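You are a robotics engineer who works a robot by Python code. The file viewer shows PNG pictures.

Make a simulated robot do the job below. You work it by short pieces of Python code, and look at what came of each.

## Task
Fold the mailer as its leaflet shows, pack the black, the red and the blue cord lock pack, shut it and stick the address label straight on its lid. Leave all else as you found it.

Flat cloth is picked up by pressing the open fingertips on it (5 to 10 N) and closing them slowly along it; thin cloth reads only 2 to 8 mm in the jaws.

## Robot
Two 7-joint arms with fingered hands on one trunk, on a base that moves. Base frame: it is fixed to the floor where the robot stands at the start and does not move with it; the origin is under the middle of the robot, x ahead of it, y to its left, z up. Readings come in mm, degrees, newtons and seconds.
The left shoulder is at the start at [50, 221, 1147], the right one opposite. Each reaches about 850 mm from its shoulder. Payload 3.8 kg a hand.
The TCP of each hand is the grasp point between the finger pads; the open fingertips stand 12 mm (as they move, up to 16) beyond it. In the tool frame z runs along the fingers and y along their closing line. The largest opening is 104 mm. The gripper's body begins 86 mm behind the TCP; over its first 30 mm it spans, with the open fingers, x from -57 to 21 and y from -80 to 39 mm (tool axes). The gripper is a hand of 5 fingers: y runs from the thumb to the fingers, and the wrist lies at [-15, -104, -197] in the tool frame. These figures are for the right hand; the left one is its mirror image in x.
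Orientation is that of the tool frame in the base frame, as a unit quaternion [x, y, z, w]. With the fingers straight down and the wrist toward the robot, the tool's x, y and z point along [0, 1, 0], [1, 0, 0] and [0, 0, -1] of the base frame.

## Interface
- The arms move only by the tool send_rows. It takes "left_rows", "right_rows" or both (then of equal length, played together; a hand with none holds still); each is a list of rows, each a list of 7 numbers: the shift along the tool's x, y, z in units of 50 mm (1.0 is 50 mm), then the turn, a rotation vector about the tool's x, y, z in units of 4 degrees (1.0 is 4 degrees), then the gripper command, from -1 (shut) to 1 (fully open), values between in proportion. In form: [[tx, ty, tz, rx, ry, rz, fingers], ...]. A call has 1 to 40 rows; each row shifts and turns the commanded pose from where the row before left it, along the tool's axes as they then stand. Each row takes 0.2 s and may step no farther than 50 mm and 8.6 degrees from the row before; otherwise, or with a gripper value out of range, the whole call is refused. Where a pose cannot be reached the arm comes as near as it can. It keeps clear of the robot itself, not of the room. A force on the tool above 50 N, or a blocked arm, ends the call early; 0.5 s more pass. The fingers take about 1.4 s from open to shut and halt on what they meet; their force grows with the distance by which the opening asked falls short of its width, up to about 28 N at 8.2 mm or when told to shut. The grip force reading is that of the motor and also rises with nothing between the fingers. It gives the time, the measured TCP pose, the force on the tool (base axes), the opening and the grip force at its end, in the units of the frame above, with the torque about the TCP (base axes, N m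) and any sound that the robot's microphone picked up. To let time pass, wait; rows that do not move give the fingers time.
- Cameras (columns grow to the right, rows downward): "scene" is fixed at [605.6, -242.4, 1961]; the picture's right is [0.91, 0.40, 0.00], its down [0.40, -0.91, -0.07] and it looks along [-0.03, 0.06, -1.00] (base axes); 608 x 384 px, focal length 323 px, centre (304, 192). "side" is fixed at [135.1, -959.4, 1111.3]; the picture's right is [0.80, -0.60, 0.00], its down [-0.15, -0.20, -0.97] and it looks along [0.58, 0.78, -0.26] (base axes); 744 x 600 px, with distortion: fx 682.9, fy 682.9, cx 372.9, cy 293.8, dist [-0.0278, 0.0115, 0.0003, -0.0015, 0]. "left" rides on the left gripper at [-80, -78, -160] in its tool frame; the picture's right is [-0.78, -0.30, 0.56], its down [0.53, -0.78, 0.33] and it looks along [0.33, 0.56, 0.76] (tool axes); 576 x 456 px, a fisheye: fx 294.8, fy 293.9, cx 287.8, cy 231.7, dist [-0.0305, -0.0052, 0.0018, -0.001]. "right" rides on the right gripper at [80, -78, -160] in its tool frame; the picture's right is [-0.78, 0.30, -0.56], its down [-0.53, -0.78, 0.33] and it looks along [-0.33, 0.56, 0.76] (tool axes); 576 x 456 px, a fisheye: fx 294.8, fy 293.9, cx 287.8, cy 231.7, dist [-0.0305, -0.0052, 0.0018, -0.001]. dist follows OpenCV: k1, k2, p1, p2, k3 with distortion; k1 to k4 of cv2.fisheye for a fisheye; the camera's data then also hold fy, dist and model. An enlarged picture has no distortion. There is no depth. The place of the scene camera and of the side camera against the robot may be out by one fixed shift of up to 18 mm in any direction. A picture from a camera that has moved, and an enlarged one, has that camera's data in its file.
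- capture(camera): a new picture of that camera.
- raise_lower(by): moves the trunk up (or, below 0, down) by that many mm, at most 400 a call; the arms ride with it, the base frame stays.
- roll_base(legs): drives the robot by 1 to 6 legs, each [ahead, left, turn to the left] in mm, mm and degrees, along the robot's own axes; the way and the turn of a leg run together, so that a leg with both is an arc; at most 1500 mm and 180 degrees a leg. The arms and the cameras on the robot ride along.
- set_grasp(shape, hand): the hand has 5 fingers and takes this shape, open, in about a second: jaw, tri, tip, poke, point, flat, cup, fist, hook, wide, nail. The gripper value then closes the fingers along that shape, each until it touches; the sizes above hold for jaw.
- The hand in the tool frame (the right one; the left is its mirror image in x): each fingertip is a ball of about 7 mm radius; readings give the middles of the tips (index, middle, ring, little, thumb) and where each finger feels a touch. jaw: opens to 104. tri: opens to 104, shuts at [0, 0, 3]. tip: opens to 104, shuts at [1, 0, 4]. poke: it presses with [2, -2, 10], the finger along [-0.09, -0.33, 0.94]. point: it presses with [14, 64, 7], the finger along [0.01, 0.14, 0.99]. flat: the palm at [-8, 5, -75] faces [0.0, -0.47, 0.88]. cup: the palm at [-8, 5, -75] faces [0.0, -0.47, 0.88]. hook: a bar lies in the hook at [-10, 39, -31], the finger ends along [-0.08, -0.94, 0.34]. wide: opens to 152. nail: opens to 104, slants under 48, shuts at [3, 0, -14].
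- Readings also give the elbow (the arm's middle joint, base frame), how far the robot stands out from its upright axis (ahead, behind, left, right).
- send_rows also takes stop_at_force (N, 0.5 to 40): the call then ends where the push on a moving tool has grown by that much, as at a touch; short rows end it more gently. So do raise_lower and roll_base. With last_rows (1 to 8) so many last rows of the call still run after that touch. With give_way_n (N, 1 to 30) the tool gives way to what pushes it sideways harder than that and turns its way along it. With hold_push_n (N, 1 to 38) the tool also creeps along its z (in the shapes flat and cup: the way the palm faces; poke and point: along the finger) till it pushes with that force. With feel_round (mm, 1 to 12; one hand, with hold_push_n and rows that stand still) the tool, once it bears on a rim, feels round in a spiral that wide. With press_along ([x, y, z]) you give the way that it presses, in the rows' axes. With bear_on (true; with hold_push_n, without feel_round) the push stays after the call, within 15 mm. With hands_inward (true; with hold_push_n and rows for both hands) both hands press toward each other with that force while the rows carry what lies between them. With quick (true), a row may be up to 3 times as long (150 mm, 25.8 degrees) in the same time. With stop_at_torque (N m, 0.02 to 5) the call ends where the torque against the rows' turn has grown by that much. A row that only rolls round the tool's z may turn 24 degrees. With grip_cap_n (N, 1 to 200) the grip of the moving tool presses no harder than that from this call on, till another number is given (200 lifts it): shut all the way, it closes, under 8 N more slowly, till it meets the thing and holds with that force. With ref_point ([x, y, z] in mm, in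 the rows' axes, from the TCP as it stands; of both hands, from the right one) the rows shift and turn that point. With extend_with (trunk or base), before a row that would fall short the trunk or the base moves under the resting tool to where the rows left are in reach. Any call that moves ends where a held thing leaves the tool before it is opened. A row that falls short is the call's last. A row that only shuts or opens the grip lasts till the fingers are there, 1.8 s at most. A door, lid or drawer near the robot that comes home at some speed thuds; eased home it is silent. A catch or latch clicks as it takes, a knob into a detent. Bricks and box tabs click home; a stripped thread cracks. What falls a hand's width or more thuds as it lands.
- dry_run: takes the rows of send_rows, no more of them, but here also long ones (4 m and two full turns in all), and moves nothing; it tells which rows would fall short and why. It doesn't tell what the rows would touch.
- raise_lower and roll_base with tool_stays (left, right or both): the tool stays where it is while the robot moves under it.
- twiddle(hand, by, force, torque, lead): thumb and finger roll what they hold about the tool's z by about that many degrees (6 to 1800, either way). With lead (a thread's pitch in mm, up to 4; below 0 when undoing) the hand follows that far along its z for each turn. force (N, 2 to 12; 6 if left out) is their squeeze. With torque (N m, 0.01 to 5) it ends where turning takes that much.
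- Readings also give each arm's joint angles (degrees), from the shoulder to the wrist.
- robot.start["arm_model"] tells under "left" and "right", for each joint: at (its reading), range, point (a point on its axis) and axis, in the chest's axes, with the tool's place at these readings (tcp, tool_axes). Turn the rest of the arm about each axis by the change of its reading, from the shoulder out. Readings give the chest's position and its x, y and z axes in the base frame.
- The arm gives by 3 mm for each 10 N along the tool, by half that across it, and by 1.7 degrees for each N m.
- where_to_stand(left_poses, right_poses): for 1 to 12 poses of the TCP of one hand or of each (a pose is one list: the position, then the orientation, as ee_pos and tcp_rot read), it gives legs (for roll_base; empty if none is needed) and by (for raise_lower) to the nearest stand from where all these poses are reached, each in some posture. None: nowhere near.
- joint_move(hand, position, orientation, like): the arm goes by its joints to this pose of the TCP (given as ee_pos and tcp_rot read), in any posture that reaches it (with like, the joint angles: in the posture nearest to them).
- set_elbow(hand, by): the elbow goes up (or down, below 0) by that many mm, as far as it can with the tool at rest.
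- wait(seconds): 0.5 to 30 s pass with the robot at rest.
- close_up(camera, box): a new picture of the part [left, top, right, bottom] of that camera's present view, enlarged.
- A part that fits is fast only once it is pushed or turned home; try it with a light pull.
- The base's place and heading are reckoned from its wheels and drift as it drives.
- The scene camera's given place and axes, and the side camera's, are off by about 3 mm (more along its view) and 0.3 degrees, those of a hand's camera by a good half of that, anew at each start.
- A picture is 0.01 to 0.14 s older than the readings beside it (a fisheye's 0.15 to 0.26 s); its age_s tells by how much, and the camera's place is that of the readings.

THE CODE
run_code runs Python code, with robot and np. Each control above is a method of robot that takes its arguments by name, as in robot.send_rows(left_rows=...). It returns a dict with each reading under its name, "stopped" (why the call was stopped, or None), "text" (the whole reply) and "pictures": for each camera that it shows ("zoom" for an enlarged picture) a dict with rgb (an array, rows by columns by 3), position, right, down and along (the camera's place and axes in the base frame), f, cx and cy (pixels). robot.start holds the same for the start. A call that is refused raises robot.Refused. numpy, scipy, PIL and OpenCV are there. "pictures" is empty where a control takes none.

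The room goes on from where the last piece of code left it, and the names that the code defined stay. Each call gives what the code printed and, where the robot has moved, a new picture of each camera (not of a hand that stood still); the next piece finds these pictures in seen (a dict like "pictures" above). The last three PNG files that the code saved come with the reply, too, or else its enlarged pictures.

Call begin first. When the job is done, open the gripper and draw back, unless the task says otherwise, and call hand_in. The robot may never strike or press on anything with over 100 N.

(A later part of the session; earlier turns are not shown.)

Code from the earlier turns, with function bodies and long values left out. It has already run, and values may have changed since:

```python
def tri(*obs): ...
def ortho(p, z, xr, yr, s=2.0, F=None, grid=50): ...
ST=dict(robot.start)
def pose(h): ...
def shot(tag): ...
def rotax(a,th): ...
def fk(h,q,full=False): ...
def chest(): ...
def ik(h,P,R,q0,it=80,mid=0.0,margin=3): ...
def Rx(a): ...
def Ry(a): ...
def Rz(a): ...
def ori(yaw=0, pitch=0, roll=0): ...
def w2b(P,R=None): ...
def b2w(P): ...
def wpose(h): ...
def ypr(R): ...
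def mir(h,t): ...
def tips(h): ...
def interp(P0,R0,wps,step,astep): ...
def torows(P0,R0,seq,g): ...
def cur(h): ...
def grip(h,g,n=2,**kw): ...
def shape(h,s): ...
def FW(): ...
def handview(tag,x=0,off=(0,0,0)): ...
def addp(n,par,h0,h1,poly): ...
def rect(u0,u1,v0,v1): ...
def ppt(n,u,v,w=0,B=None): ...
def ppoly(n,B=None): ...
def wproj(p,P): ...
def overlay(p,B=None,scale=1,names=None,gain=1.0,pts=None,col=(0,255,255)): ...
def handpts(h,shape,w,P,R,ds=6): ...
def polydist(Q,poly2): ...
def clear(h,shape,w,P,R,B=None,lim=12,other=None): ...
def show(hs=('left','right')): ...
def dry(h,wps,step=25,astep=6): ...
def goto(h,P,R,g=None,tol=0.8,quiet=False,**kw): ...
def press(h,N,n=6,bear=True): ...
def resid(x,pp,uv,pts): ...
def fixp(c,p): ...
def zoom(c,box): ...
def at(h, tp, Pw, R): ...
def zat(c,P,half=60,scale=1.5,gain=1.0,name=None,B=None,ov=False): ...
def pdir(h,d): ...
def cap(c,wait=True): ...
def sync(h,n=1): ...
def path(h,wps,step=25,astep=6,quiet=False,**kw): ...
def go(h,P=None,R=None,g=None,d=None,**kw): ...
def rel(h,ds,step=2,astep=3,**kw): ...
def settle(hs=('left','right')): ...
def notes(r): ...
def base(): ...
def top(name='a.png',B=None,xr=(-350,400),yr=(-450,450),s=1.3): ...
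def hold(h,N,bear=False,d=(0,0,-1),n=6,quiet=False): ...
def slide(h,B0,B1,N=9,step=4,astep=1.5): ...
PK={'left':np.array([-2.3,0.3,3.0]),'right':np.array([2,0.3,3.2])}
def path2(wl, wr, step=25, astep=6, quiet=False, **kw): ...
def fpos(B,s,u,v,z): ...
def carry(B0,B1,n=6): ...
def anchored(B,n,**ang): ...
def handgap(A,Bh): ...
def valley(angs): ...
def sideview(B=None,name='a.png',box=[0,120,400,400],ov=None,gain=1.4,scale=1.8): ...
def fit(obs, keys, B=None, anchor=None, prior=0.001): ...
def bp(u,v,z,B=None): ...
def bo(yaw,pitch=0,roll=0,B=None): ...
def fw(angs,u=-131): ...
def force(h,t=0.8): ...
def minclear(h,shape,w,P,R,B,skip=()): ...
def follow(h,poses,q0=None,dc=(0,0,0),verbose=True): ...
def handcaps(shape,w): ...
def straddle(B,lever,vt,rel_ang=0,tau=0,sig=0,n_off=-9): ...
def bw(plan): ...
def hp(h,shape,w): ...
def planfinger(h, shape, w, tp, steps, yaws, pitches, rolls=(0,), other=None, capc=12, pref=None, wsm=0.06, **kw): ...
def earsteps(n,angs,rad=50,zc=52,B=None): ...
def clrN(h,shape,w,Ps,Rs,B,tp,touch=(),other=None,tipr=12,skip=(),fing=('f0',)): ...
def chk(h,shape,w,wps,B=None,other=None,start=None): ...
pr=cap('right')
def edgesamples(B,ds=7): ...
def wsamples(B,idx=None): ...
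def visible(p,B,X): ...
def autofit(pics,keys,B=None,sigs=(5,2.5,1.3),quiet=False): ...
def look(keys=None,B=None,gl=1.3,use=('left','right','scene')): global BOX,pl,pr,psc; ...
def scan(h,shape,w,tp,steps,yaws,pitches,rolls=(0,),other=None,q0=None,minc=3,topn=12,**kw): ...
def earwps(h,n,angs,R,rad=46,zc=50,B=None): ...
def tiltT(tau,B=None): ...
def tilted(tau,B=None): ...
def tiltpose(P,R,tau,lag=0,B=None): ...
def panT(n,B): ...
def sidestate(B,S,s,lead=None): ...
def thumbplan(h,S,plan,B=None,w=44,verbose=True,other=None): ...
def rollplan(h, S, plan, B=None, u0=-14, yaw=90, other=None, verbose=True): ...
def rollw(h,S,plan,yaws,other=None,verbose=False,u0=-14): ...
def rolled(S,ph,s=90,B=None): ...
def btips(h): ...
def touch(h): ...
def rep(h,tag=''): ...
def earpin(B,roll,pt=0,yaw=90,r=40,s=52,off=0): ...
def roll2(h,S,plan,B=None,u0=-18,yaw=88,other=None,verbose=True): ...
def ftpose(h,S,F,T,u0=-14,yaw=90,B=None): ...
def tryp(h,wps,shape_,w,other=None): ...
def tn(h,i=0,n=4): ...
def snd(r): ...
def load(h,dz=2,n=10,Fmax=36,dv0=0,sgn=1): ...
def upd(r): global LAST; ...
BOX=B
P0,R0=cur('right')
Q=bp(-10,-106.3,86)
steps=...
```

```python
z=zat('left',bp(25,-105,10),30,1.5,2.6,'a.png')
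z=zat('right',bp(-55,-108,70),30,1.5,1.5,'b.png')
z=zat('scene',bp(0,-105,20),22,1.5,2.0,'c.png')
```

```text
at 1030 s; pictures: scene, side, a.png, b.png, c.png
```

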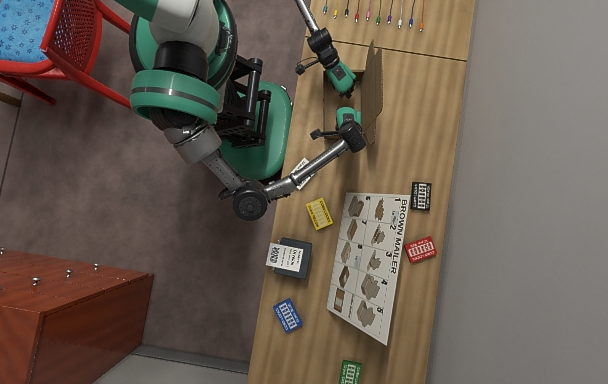

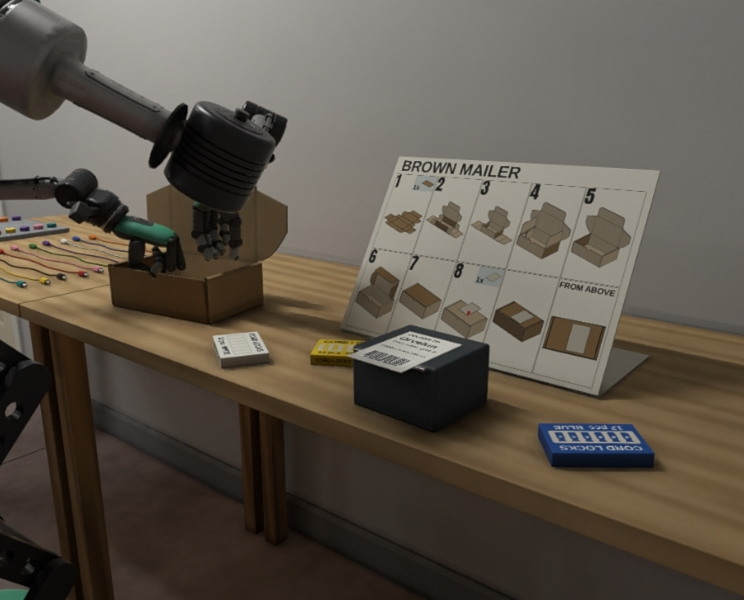

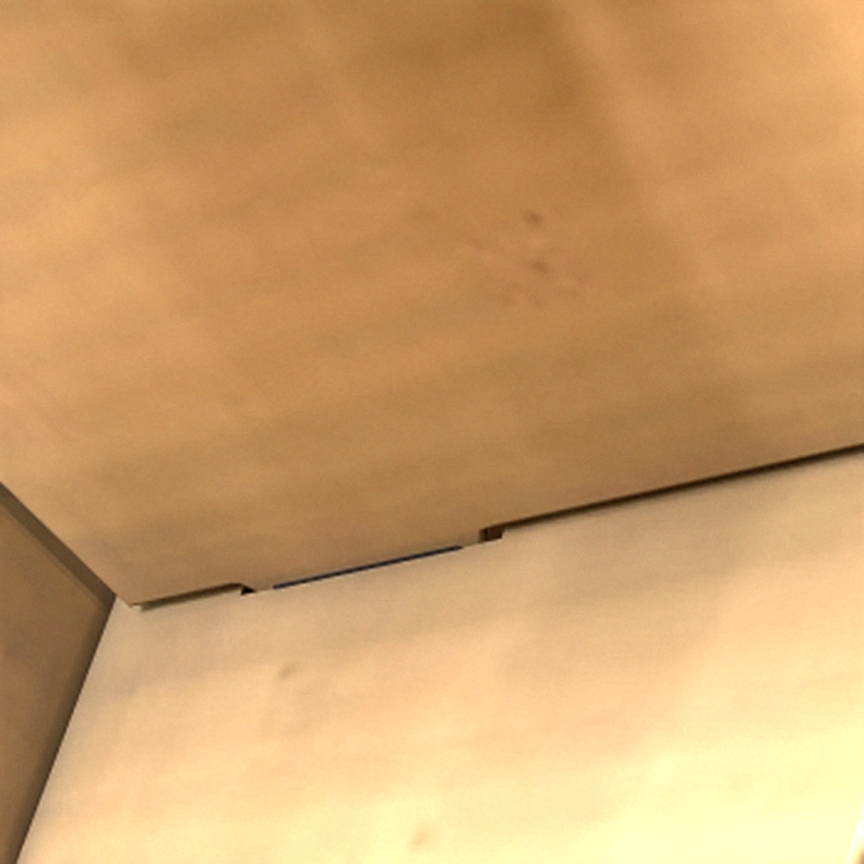

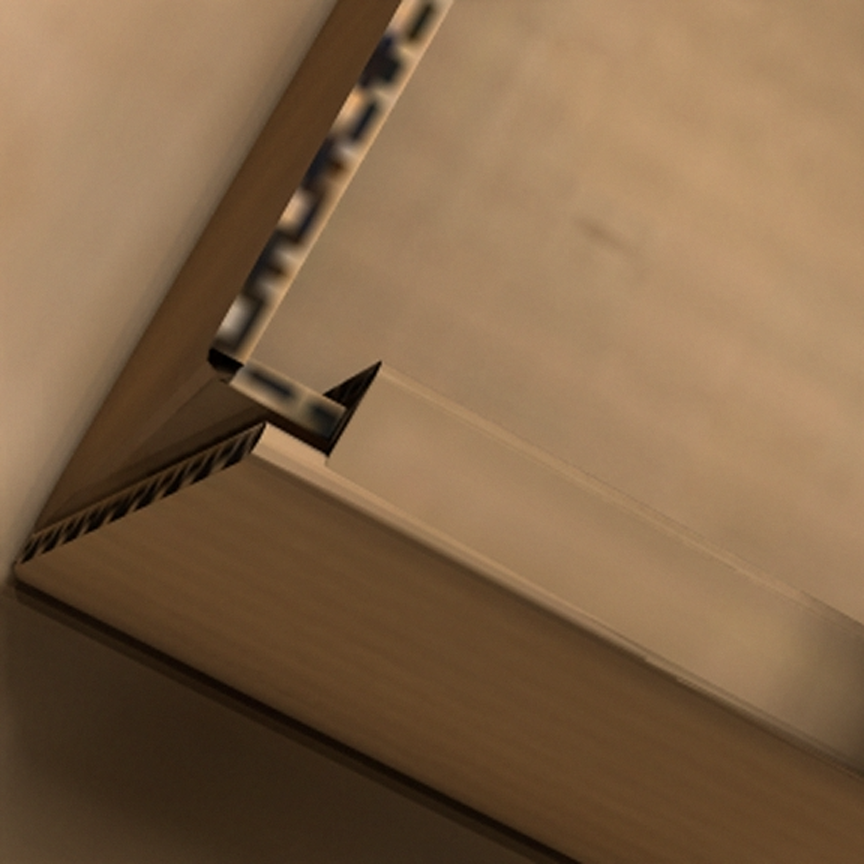

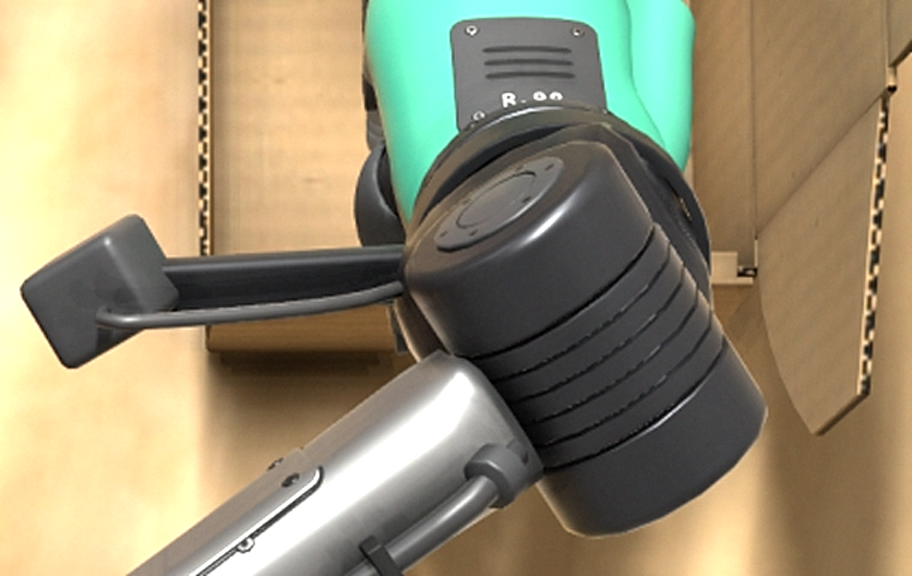

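```python
P0,R0=cur('left')
path('left',[(P0+[0,0,85],R0),(P0+[-10,50,110],bo(-65,15,0))],step=18)
P0,R0=cur('right')
path('right',[(P0+[-15,0,20],bo(80,5))],step=12)
shape('right','poke')
R=bo(8,30,0); Q=bp(-12,-106.5,86)
P2=at('right',PK['right'],Q+[0,0,14],R)
wp=[(at('right',PK['right'],Q+[-5,0,28],bo(45,25)),bo(45,25)),(P2,R)]
tryp('right',wp,'poke',0,('left','poke',0,*wpose('left')))
```

```text
L P [-76.3 101.4 142.8] ypr [-58.5  15.2   0. ] F [ 1.  -0.5  0.1] w 0.0 idx [-77.7 100.2 140. ] th [-88.5 110.6 181.8] el [-358  491  293] q [ 40  56 -52 121  66 -43  -7] 
R P [-79.3 -95.  131.5] ypr [86.2  5.2  0.3] F [-0.  -1.5 -0.1] w 33.2 idx [-82.8 -70.8 129.8] th [ -81.  -119.7  126.3] el [-344 -398  290] q [ 42  52 -44 105  94 -70 -52] 
clear [(27.7, 'spineR:f0'), (14.0, 'spineR:f0')]
maxerr 0.0 q4 [107, 109, 111, 113, 115, 117, 120, 123, 125, 127, 128, 128] elz 171
at 1035 s; pictures: scene, right, left, side
```

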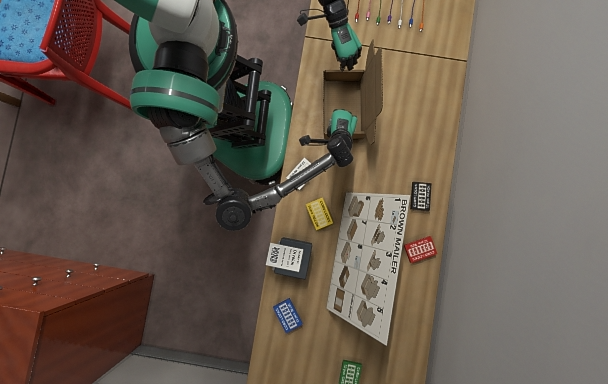

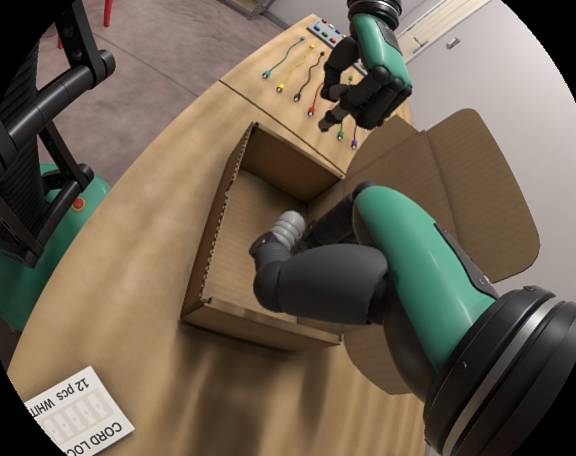

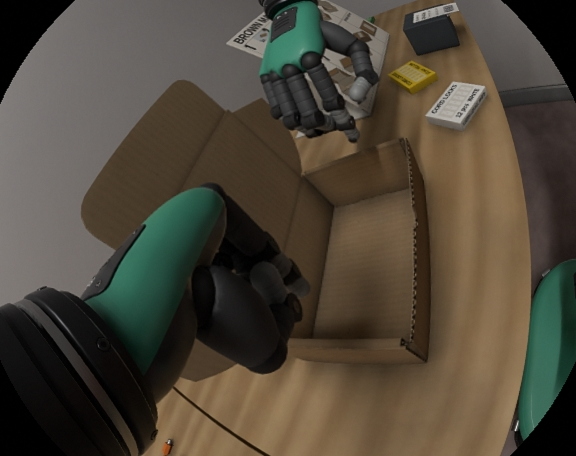

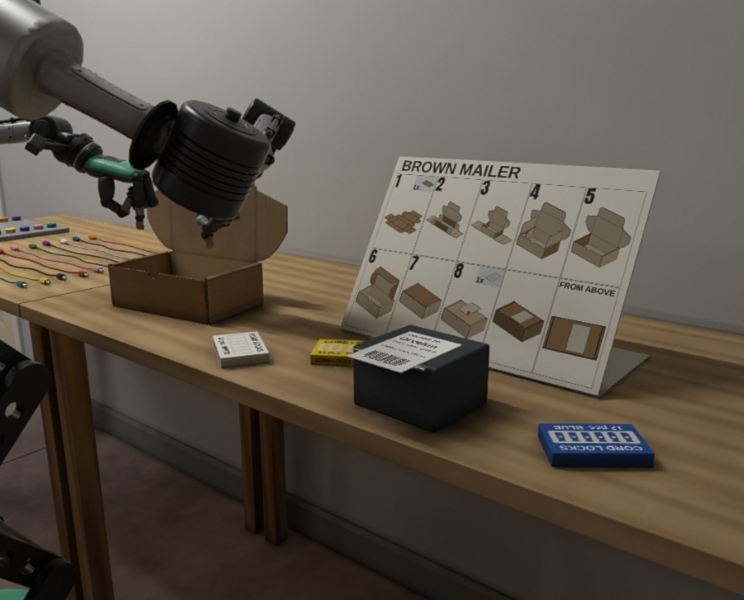

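```python
path('right',wp,step=12,astep=5)
print(ST['right_fingertips'])
look(['x','y','th','back','front','lid'])
Q=bp(-12,-106.5,86); P2=at('right',PK['right'],Q+[0,0,6],R)
path('right',[(P2,R)],step=4)
for k in range(5):
    rel('right',[[0,0,-2]],step=1,quiet=True); t=tn('right',n=3); F=force('right',0.5); print(btips('right')[0], t, F)
    if F[2]>2.5: break
z=zat('right',Q,40,1.5,1.5,'a.png')
z=zat('left',bp(0,-105,45),45,1.5,2.0,'b.png')
```

```text
R P [-59.4 -94.7 102.9] ypr [14.  29.9  0.1] F [0.  0.4 0.2] w 0.0 idx [-59.6 -92.4  99.9] th [-83.3 -93.9 137.3] el [-531 -298  168] q [-12  25 -16 129  -1 -40  22] 
[[2.2, -1.2, 2.8], [-8.3, -3.7, -47.5], [-25.3, -7.1, -55.0], [-37.4, -8.7, -61.1], [6.6, -2.8, -41.3]]
{'x': -54.7, 'y': 16.4, 'th': 6.2, 'back': 88.4, 'front': 85.7, 'lid': -0.9}
R P [-56.5 -91.5  96.6] ypr [13.9 29.8  0.1] F [ 0.3  0.1 -0.4] w 0.0 idx [-56.7 -89.3  93.6] th [-80.4 -90.7 131. ] el [-529 -296  164] q [-12  25 -17 128  -2 -39  22] 
[ -14.1 -104.6   91.9] None [ 0.   0.1 -1.1]
[ -15.4 -107.7   88.3] None [-0.4  0.3 -0.1]
[ -14.2 -106.1   86.9] None [-0.7 -0.4 -0.2]
[ -13.8 -105.8   86. ] None [0.6 0.5 0.3]
[ -14.6 -107.1   81.8] None [ 0.6  0.2 -0.2]
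at 1055 s; pictures: scene, right, side, c.png, a.png, b.png
```

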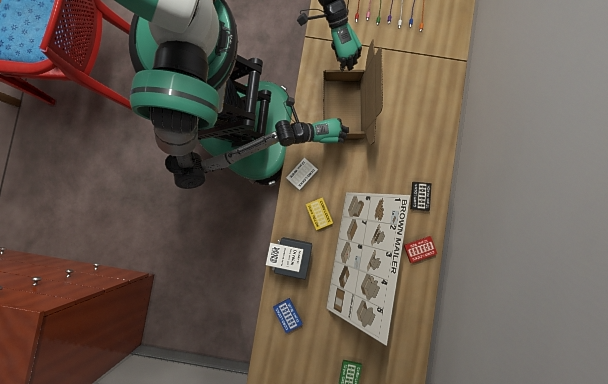

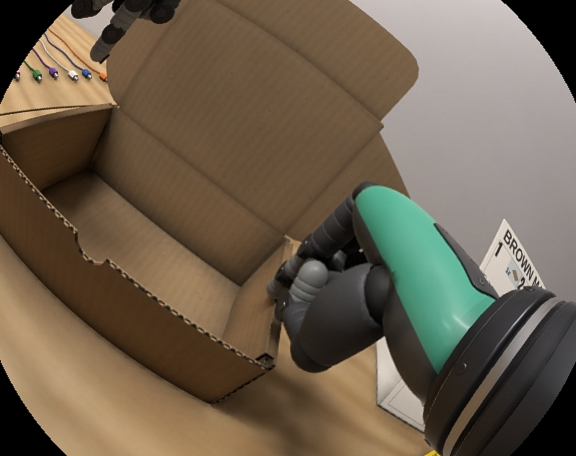

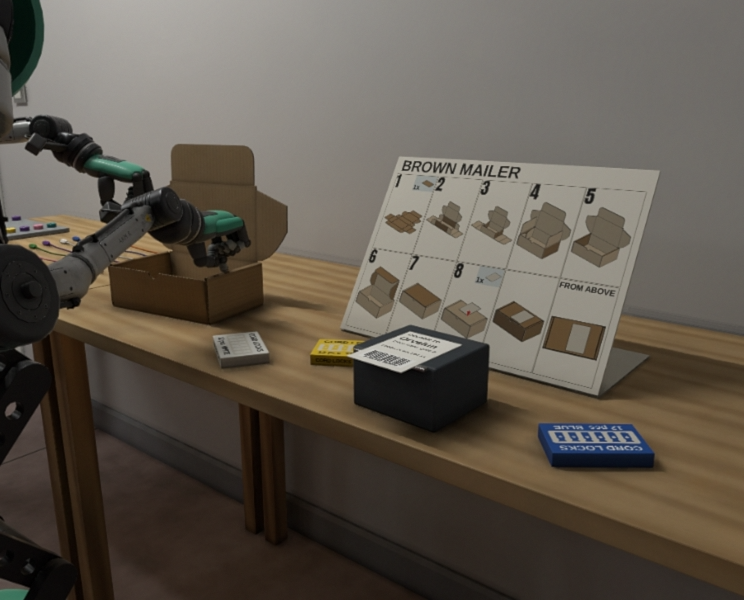

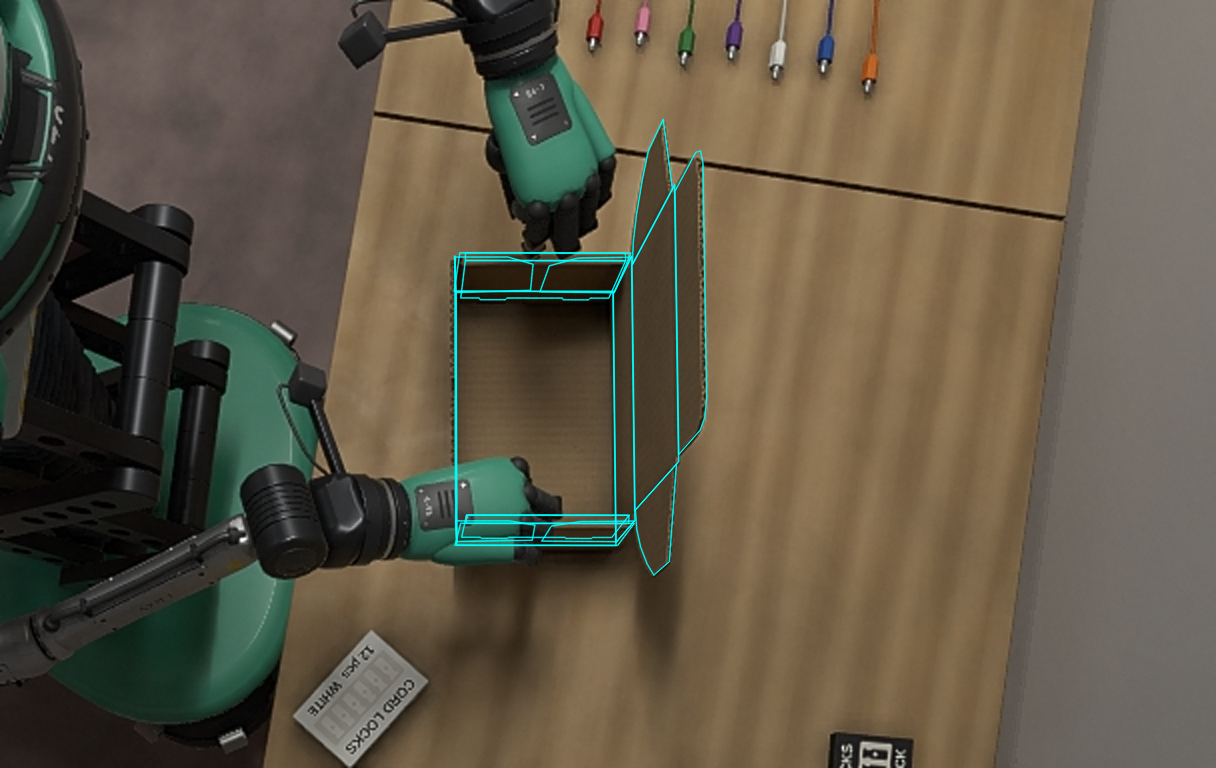

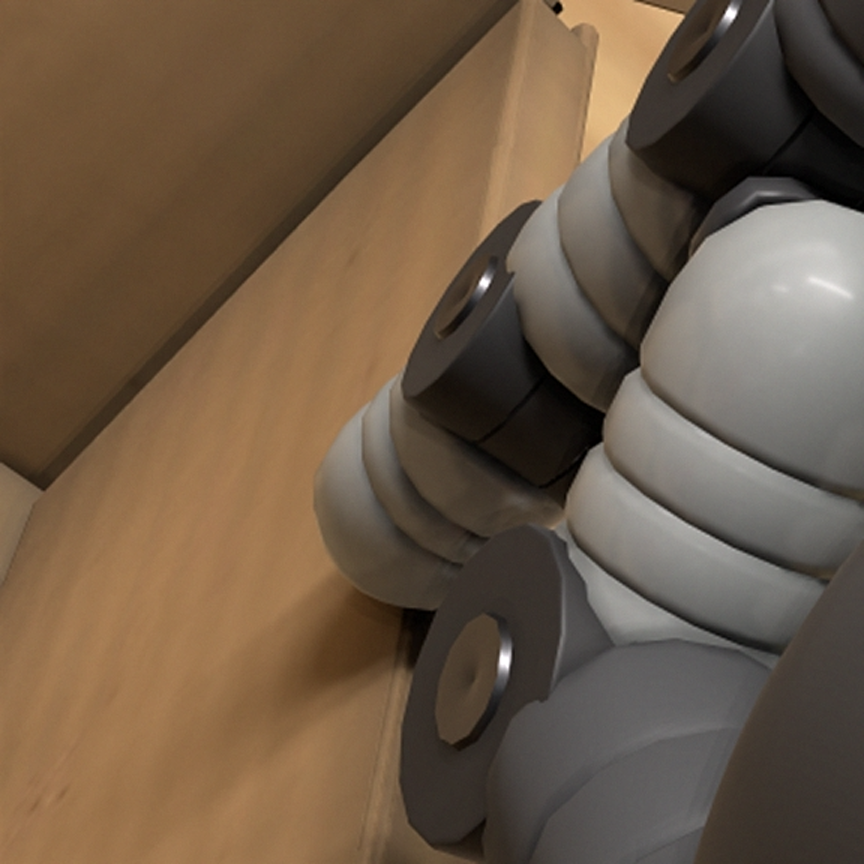

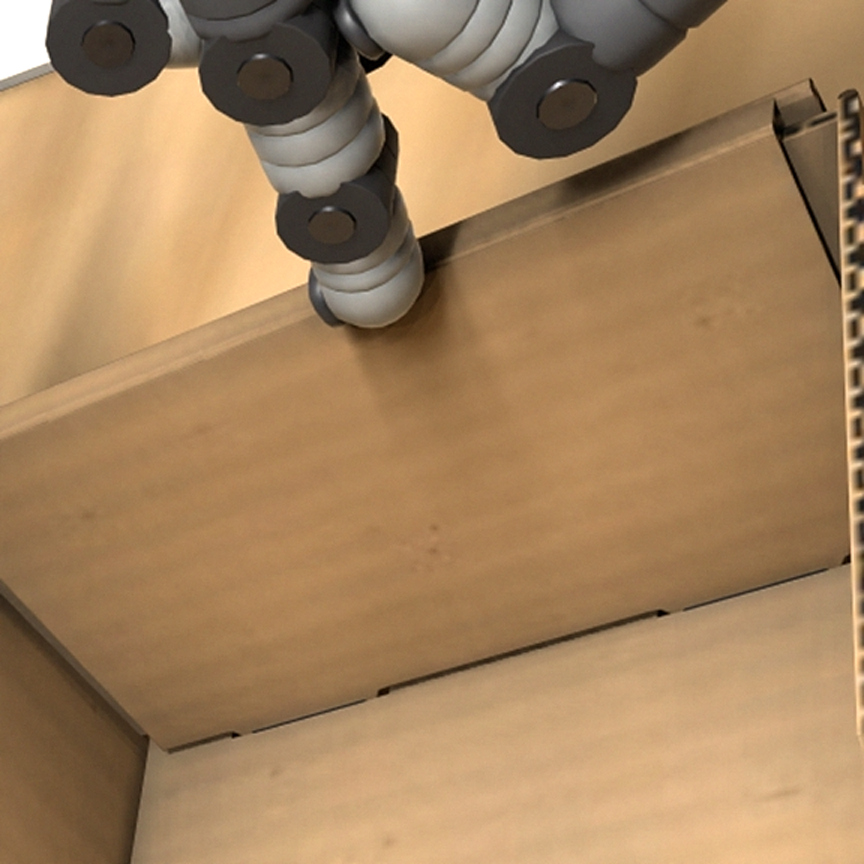

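```python
def feel(h,dv,n=6):
    rel(h,[[0,0,6]],step=3,quiet=True)
    rel(h,[Rz(BOX['th'])@np.array([0,dv,0])],step=3,quiet=True)
    for k in range(n):
        rel(h,[[0,0,-1.5]],step=1,quiet=True); t=tn(h,n=3); F=force(h,0.5); print(btips(h)[0], t, F)
        if F[2]>2.5: break
feel('right',-4.5)
z=zat('left',bp(0,-105,45),45,1.5,2.0,'b.png')
```

```text
[ -13.5 -108.8   87. ] None [ 0.5 -0.1  0.5]
[ -15.2 -109.7   85.6] None [-0.1  0.3  0. ]
[ -14.8 -109.3   85.6] None [-0.4  0.2  0.9]
[ -15.2 -108.9   85.4] [-0.8 -1.9 -5.9] [0.7 0.5 1.1]
[ -14.6 -109.9   82.6] [-0.5 -2.  -5.2] [-0.5  0.4  0. ]
[ -15.5 -111.9   80.7] [ 3.7 -4.8 -5.1] [ 0.3  0.4 -0.2]
at 1074 s; pictures: scene, right, side, b.png
```

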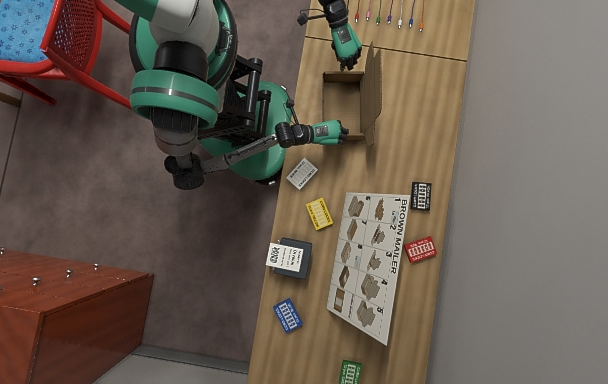

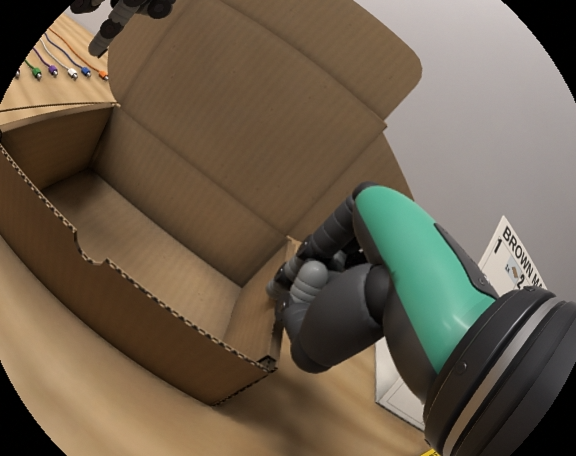

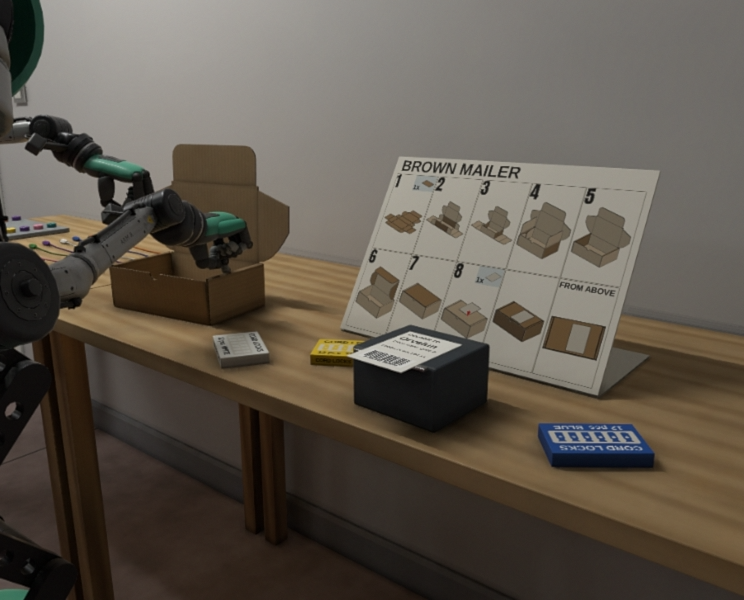

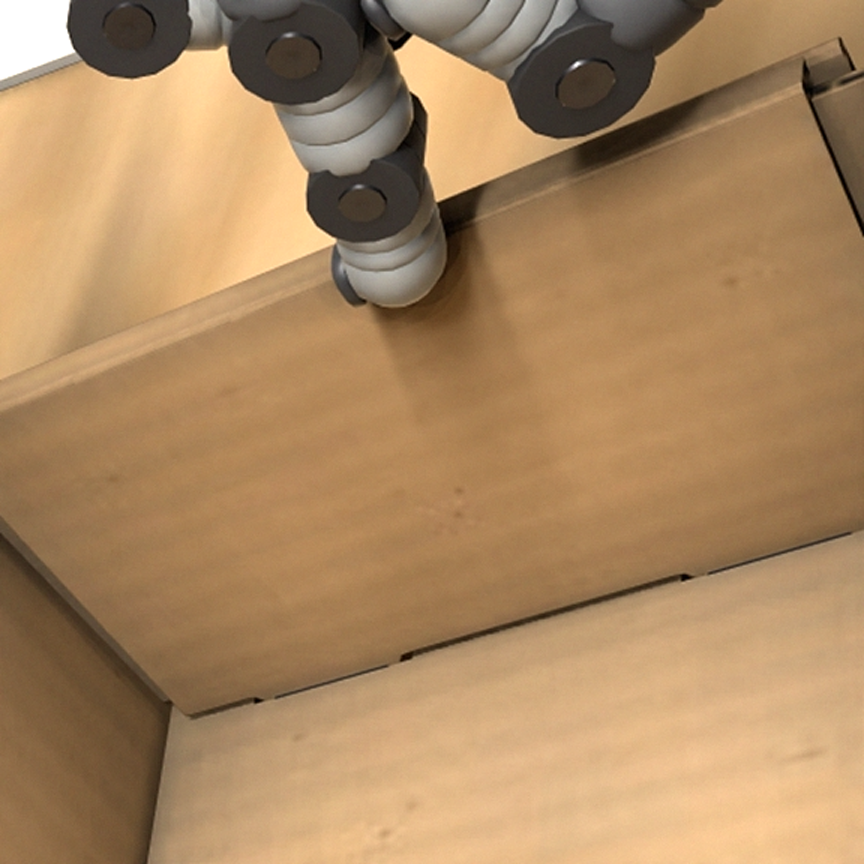

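```python
rel('right',[[0,0,14]],step=4,quiet=True)
look(['x','y','th'])
QH=bp(0,25,10); RL=bo(-52,17,3); PL=at('left',PK['left'],QH,RL)
chk('left','poke',0,[(PL+[0,0,100],RL),(PL+[0,0,8],RL)],other=('right','poke',0,*wpose('right')))
path('left',[(PL+[0,0,100],RL),(PL+[0,0,5],RL)],step=15)
hold('left',11,bear=True,n=6)
robot.wait(seconds=1.5); settle(('right',)); show('left')
look(['x','y','th'])
print(btips('right')[0])
```

```text
off by [-2.2 -1.6  4. ]
{'x': -56.2, 'y': 9.9, 'th': 5.9}
clear [(20.0, 'lid:f3'), (7.5, 'floor:f0')]
L P [-55.5  37.6  20.2] ypr [-46.   16.9   2.9] F [0.5 0.3 0.5] w 0.0 idx [-56.4  36.1  17.3] th [-71.7  43.3  58.5] el [-361  417  212] q [ 28  37 -58 107  23 -36  16] 
L P [-55.7  38.6  10. ] ypr [-45.8  17.6   3. ] F [ 0.3  0.9 10. ] w 0.0 idx [-58.3  37.7   7.2] th [-73.   44.9  47.3] el [-362  413  207] q [ 28  37 -58 105  23 -34  16] {'touch': [[-4.9, 2.3, 9.9], None, None, None, None]}
L P [-54.8  37.9  11.2] ypr [-45.9  17.5   3.1] F [-1.6  2.4 11.1] w 0.0 idx [-56.1  36.3   7.9] th [-72.   44.2  48.5] el [-364  414  208] q [ 28  37 -58 105  23 -34  16] {'touch': [[-5.8, 3.2, 10.3], None, None, None, None]}
{'x': -58.1, 'y': 7.7, 'th': 6.1}
[ -11.1 -102.8   94.5]
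at 1082 s; pictures: scene, right, left, side, a.png, b.png, c.png
```

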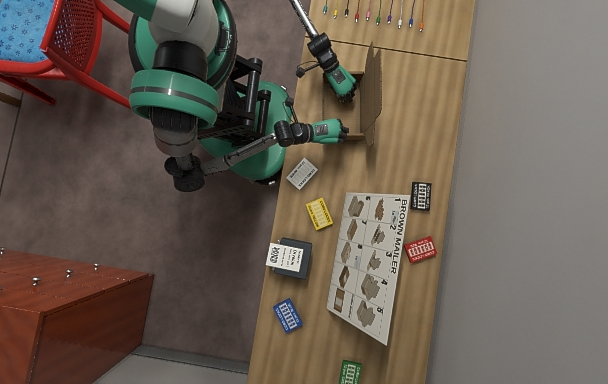

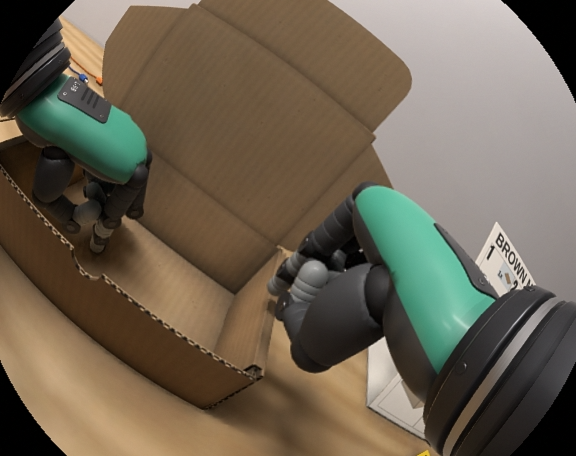

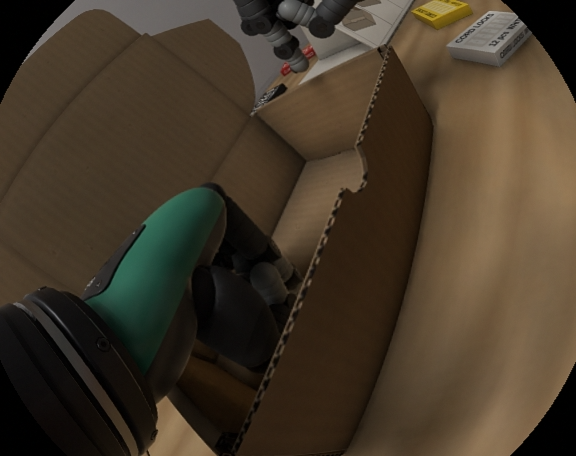

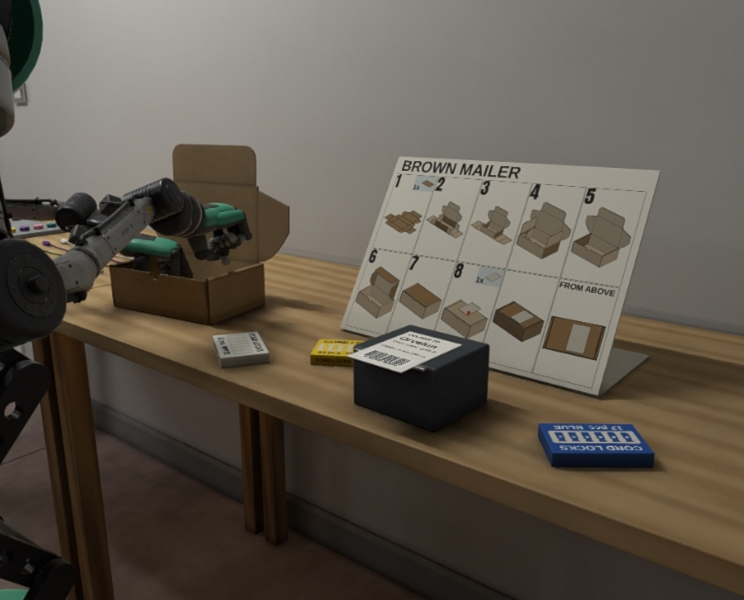

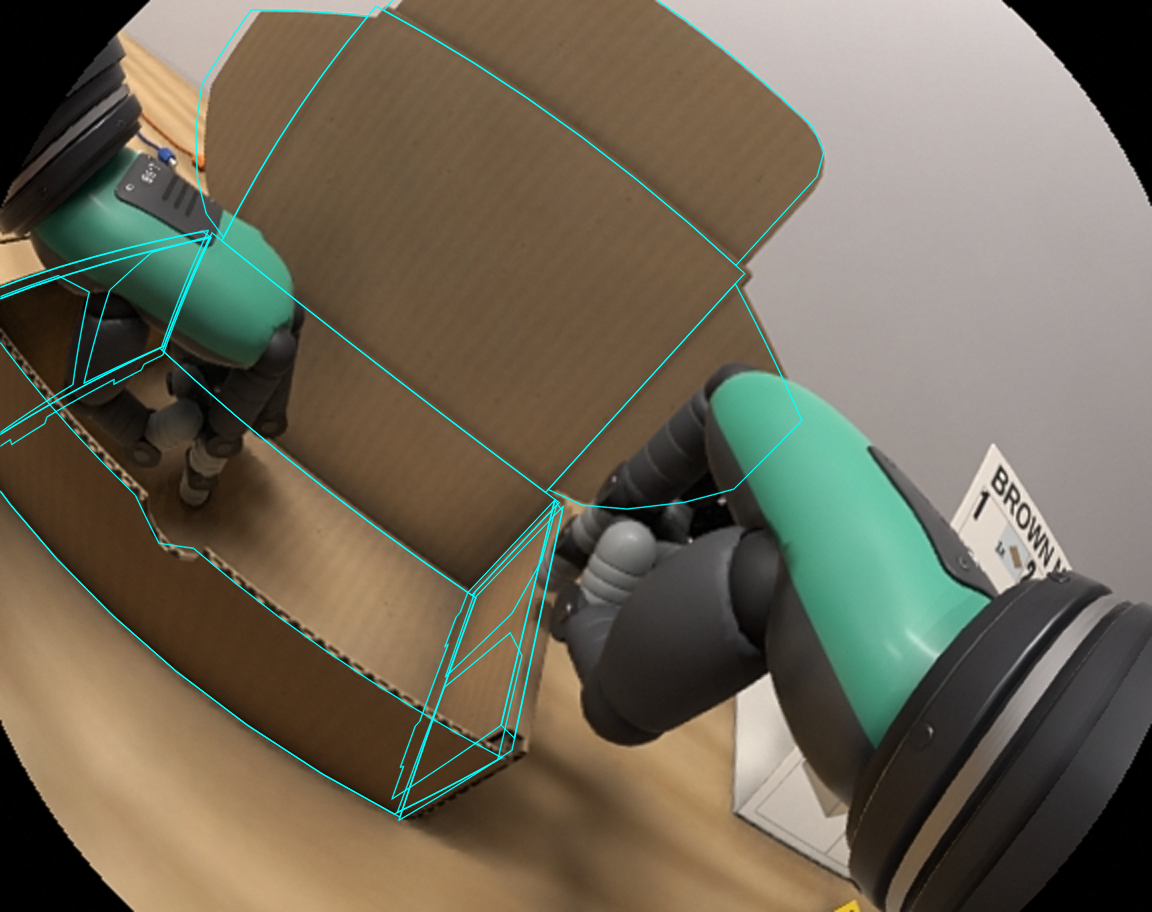

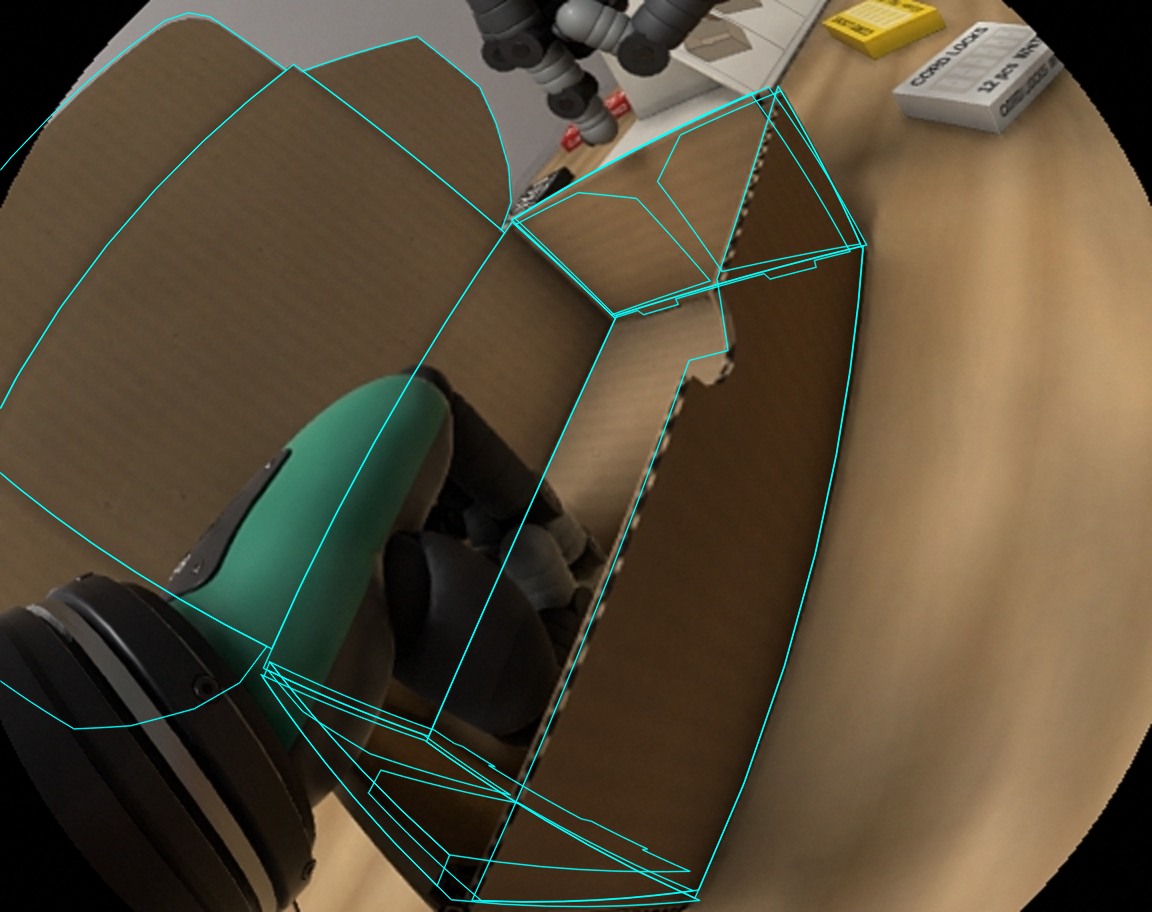

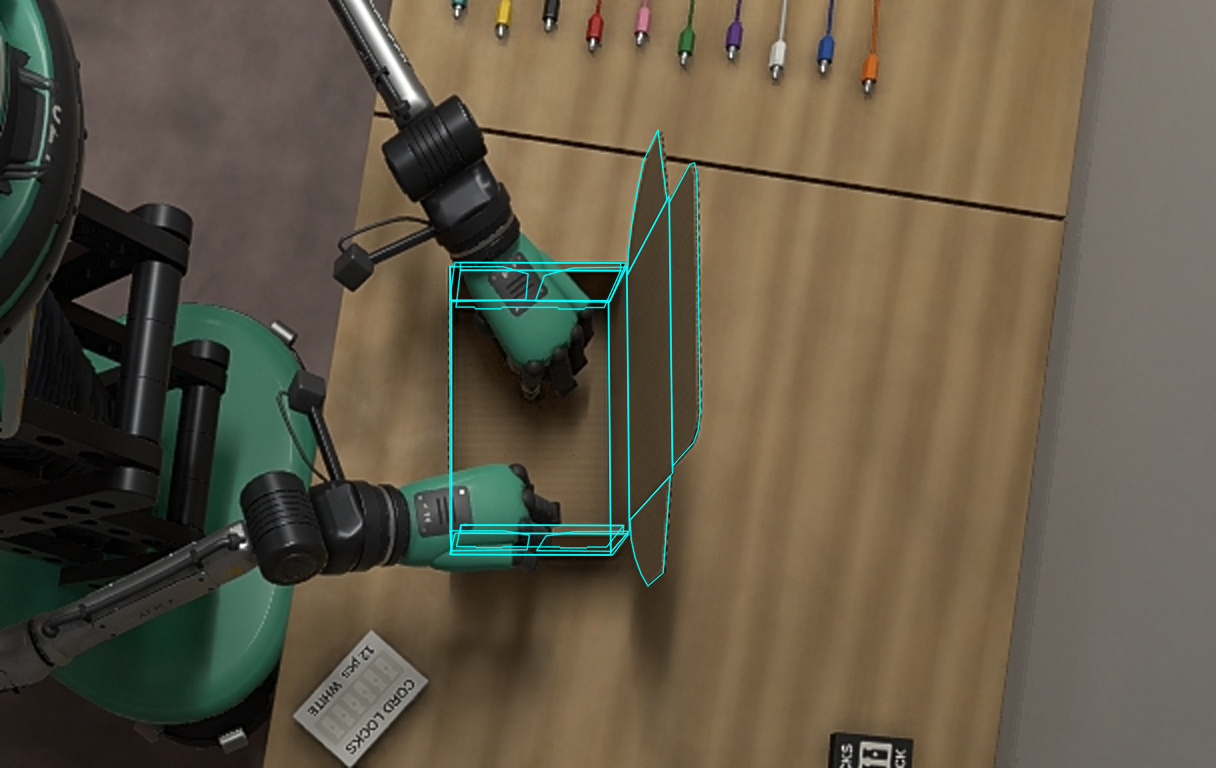

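```python
Br=autofit([pr],['x','y','th'],BOX)
Q=bp(-12,-109.3,86); P2=at('right',PK['right'],Q+[0,0,2],R)
path('right',[(P2+[0,0,6],R),(P2,R)],step=4)
for k in range(5):
    rel('right',[[0,0,-1.5]],step=1,quiet=True); t=tn('right',n=2); F=force('right',0.5); print(btips('right')[0], t, F)
    if F[2]>2.5 or (t is not None and abs(t[1])>2): break
```

```text
{'x': -56.6, 'y': 5.0, 'th': 5.8}
R P [ -56.2 -104.    90.4] ypr [14.  29.8  0.2] F [0.5 0.5 0.1] w 0.0 idx [ -54.3 -101.7   88.1] th [ -79.5 -103.8  124.5] el [-528 -308  171] q [-12  27 -16 127  -1 -37  23] 
[  -8.5 -109.3   87.3] None [-0.4  0.7 -0.1]
[  -9.1 -109.6   85.8] None [ 0.4 -0.   0.3]
[  -9.3 -108.6   85.3] [-0.4 -0.  -6.5] [-0.9  0.5  0.1]
off by [3.1 1.3 2.2]
[  -8.5 -108.8   84.5] [ 0.5  1.2 -5.9] [-1.1 -0.4  2.2]
[  -6.8 -109.4   84.2] [ 0.8  0.8 -4.9] [ 0.8 -0.1  4.7]
at 1096 s; pictures: scene, right, side
```

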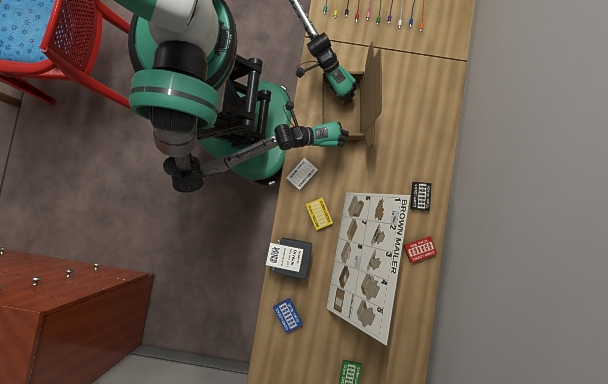

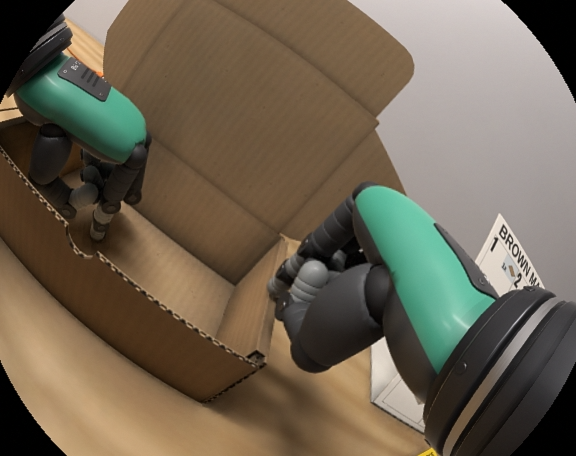

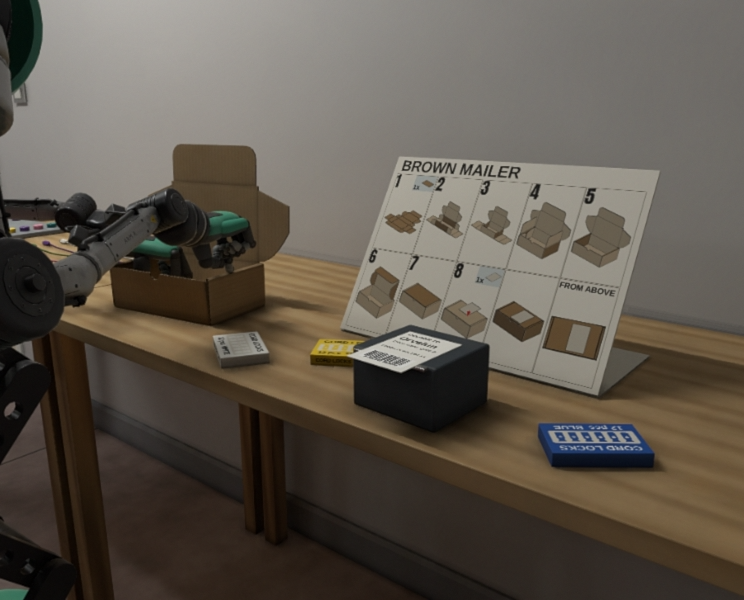

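```python
load('right',2.5,8,29,0.5)
z=zat('left',bp(25,-105,20),35,1.5,2.2,'b.png')
z=zat('right',bp(-50,-108,75),40,1.5,1.5,'a.png')
```

```text
off by [ 3.8 -0.3  4.9]
[  -8.5 -108.9   83.3] [ 0.7  0.6 -5.3] [ 0.8 -0.3  6.6] []
off by [2.4 0.2 6.7]
[  -8.5 -108.5   82.3] [ 2.9 -0.2 -4.9] [ 1.  -0.4  9.8] []
off by [ 2.8 -0.   8.7]
[  -8.8 -108.3   81.3] [ 4.2  0.2 -4.5] [ 0.9 -2.1 11.7] []
off by [ 3.2  2.  11.3]
[  -8.6 -105.5   81.5] [-0.  -1.2 -3.7] [ 3.4 -0.8 13.9] []
off by [ 3.3  2.1 12.6]
[  -8.5 -106.4   79.2] [ 1.3 -2.1 -4.6] [-3.5 -0.4 15.8] []
off by [ 0.6  2.4 13.7]
[  -8.7 -106.2   80.2] [ 2.3 -2.1 -3.7] [-4.1  0.1 21.1] []
off by [ 0.7  2.5 16.1]
[  -6.8 -106.2   81. ] [ 1.3 -2.2 -4.4] [-4.9  0.6 23.1] []
off by [ 1.1  2.7 18.5]
[  -8.4 -106.3   79.4] [ 3.  -2.2 -3.8] [-6.9  0.5 27.8] []
at 1117 s; pictures: scene, right, side, b.png, a.png
```

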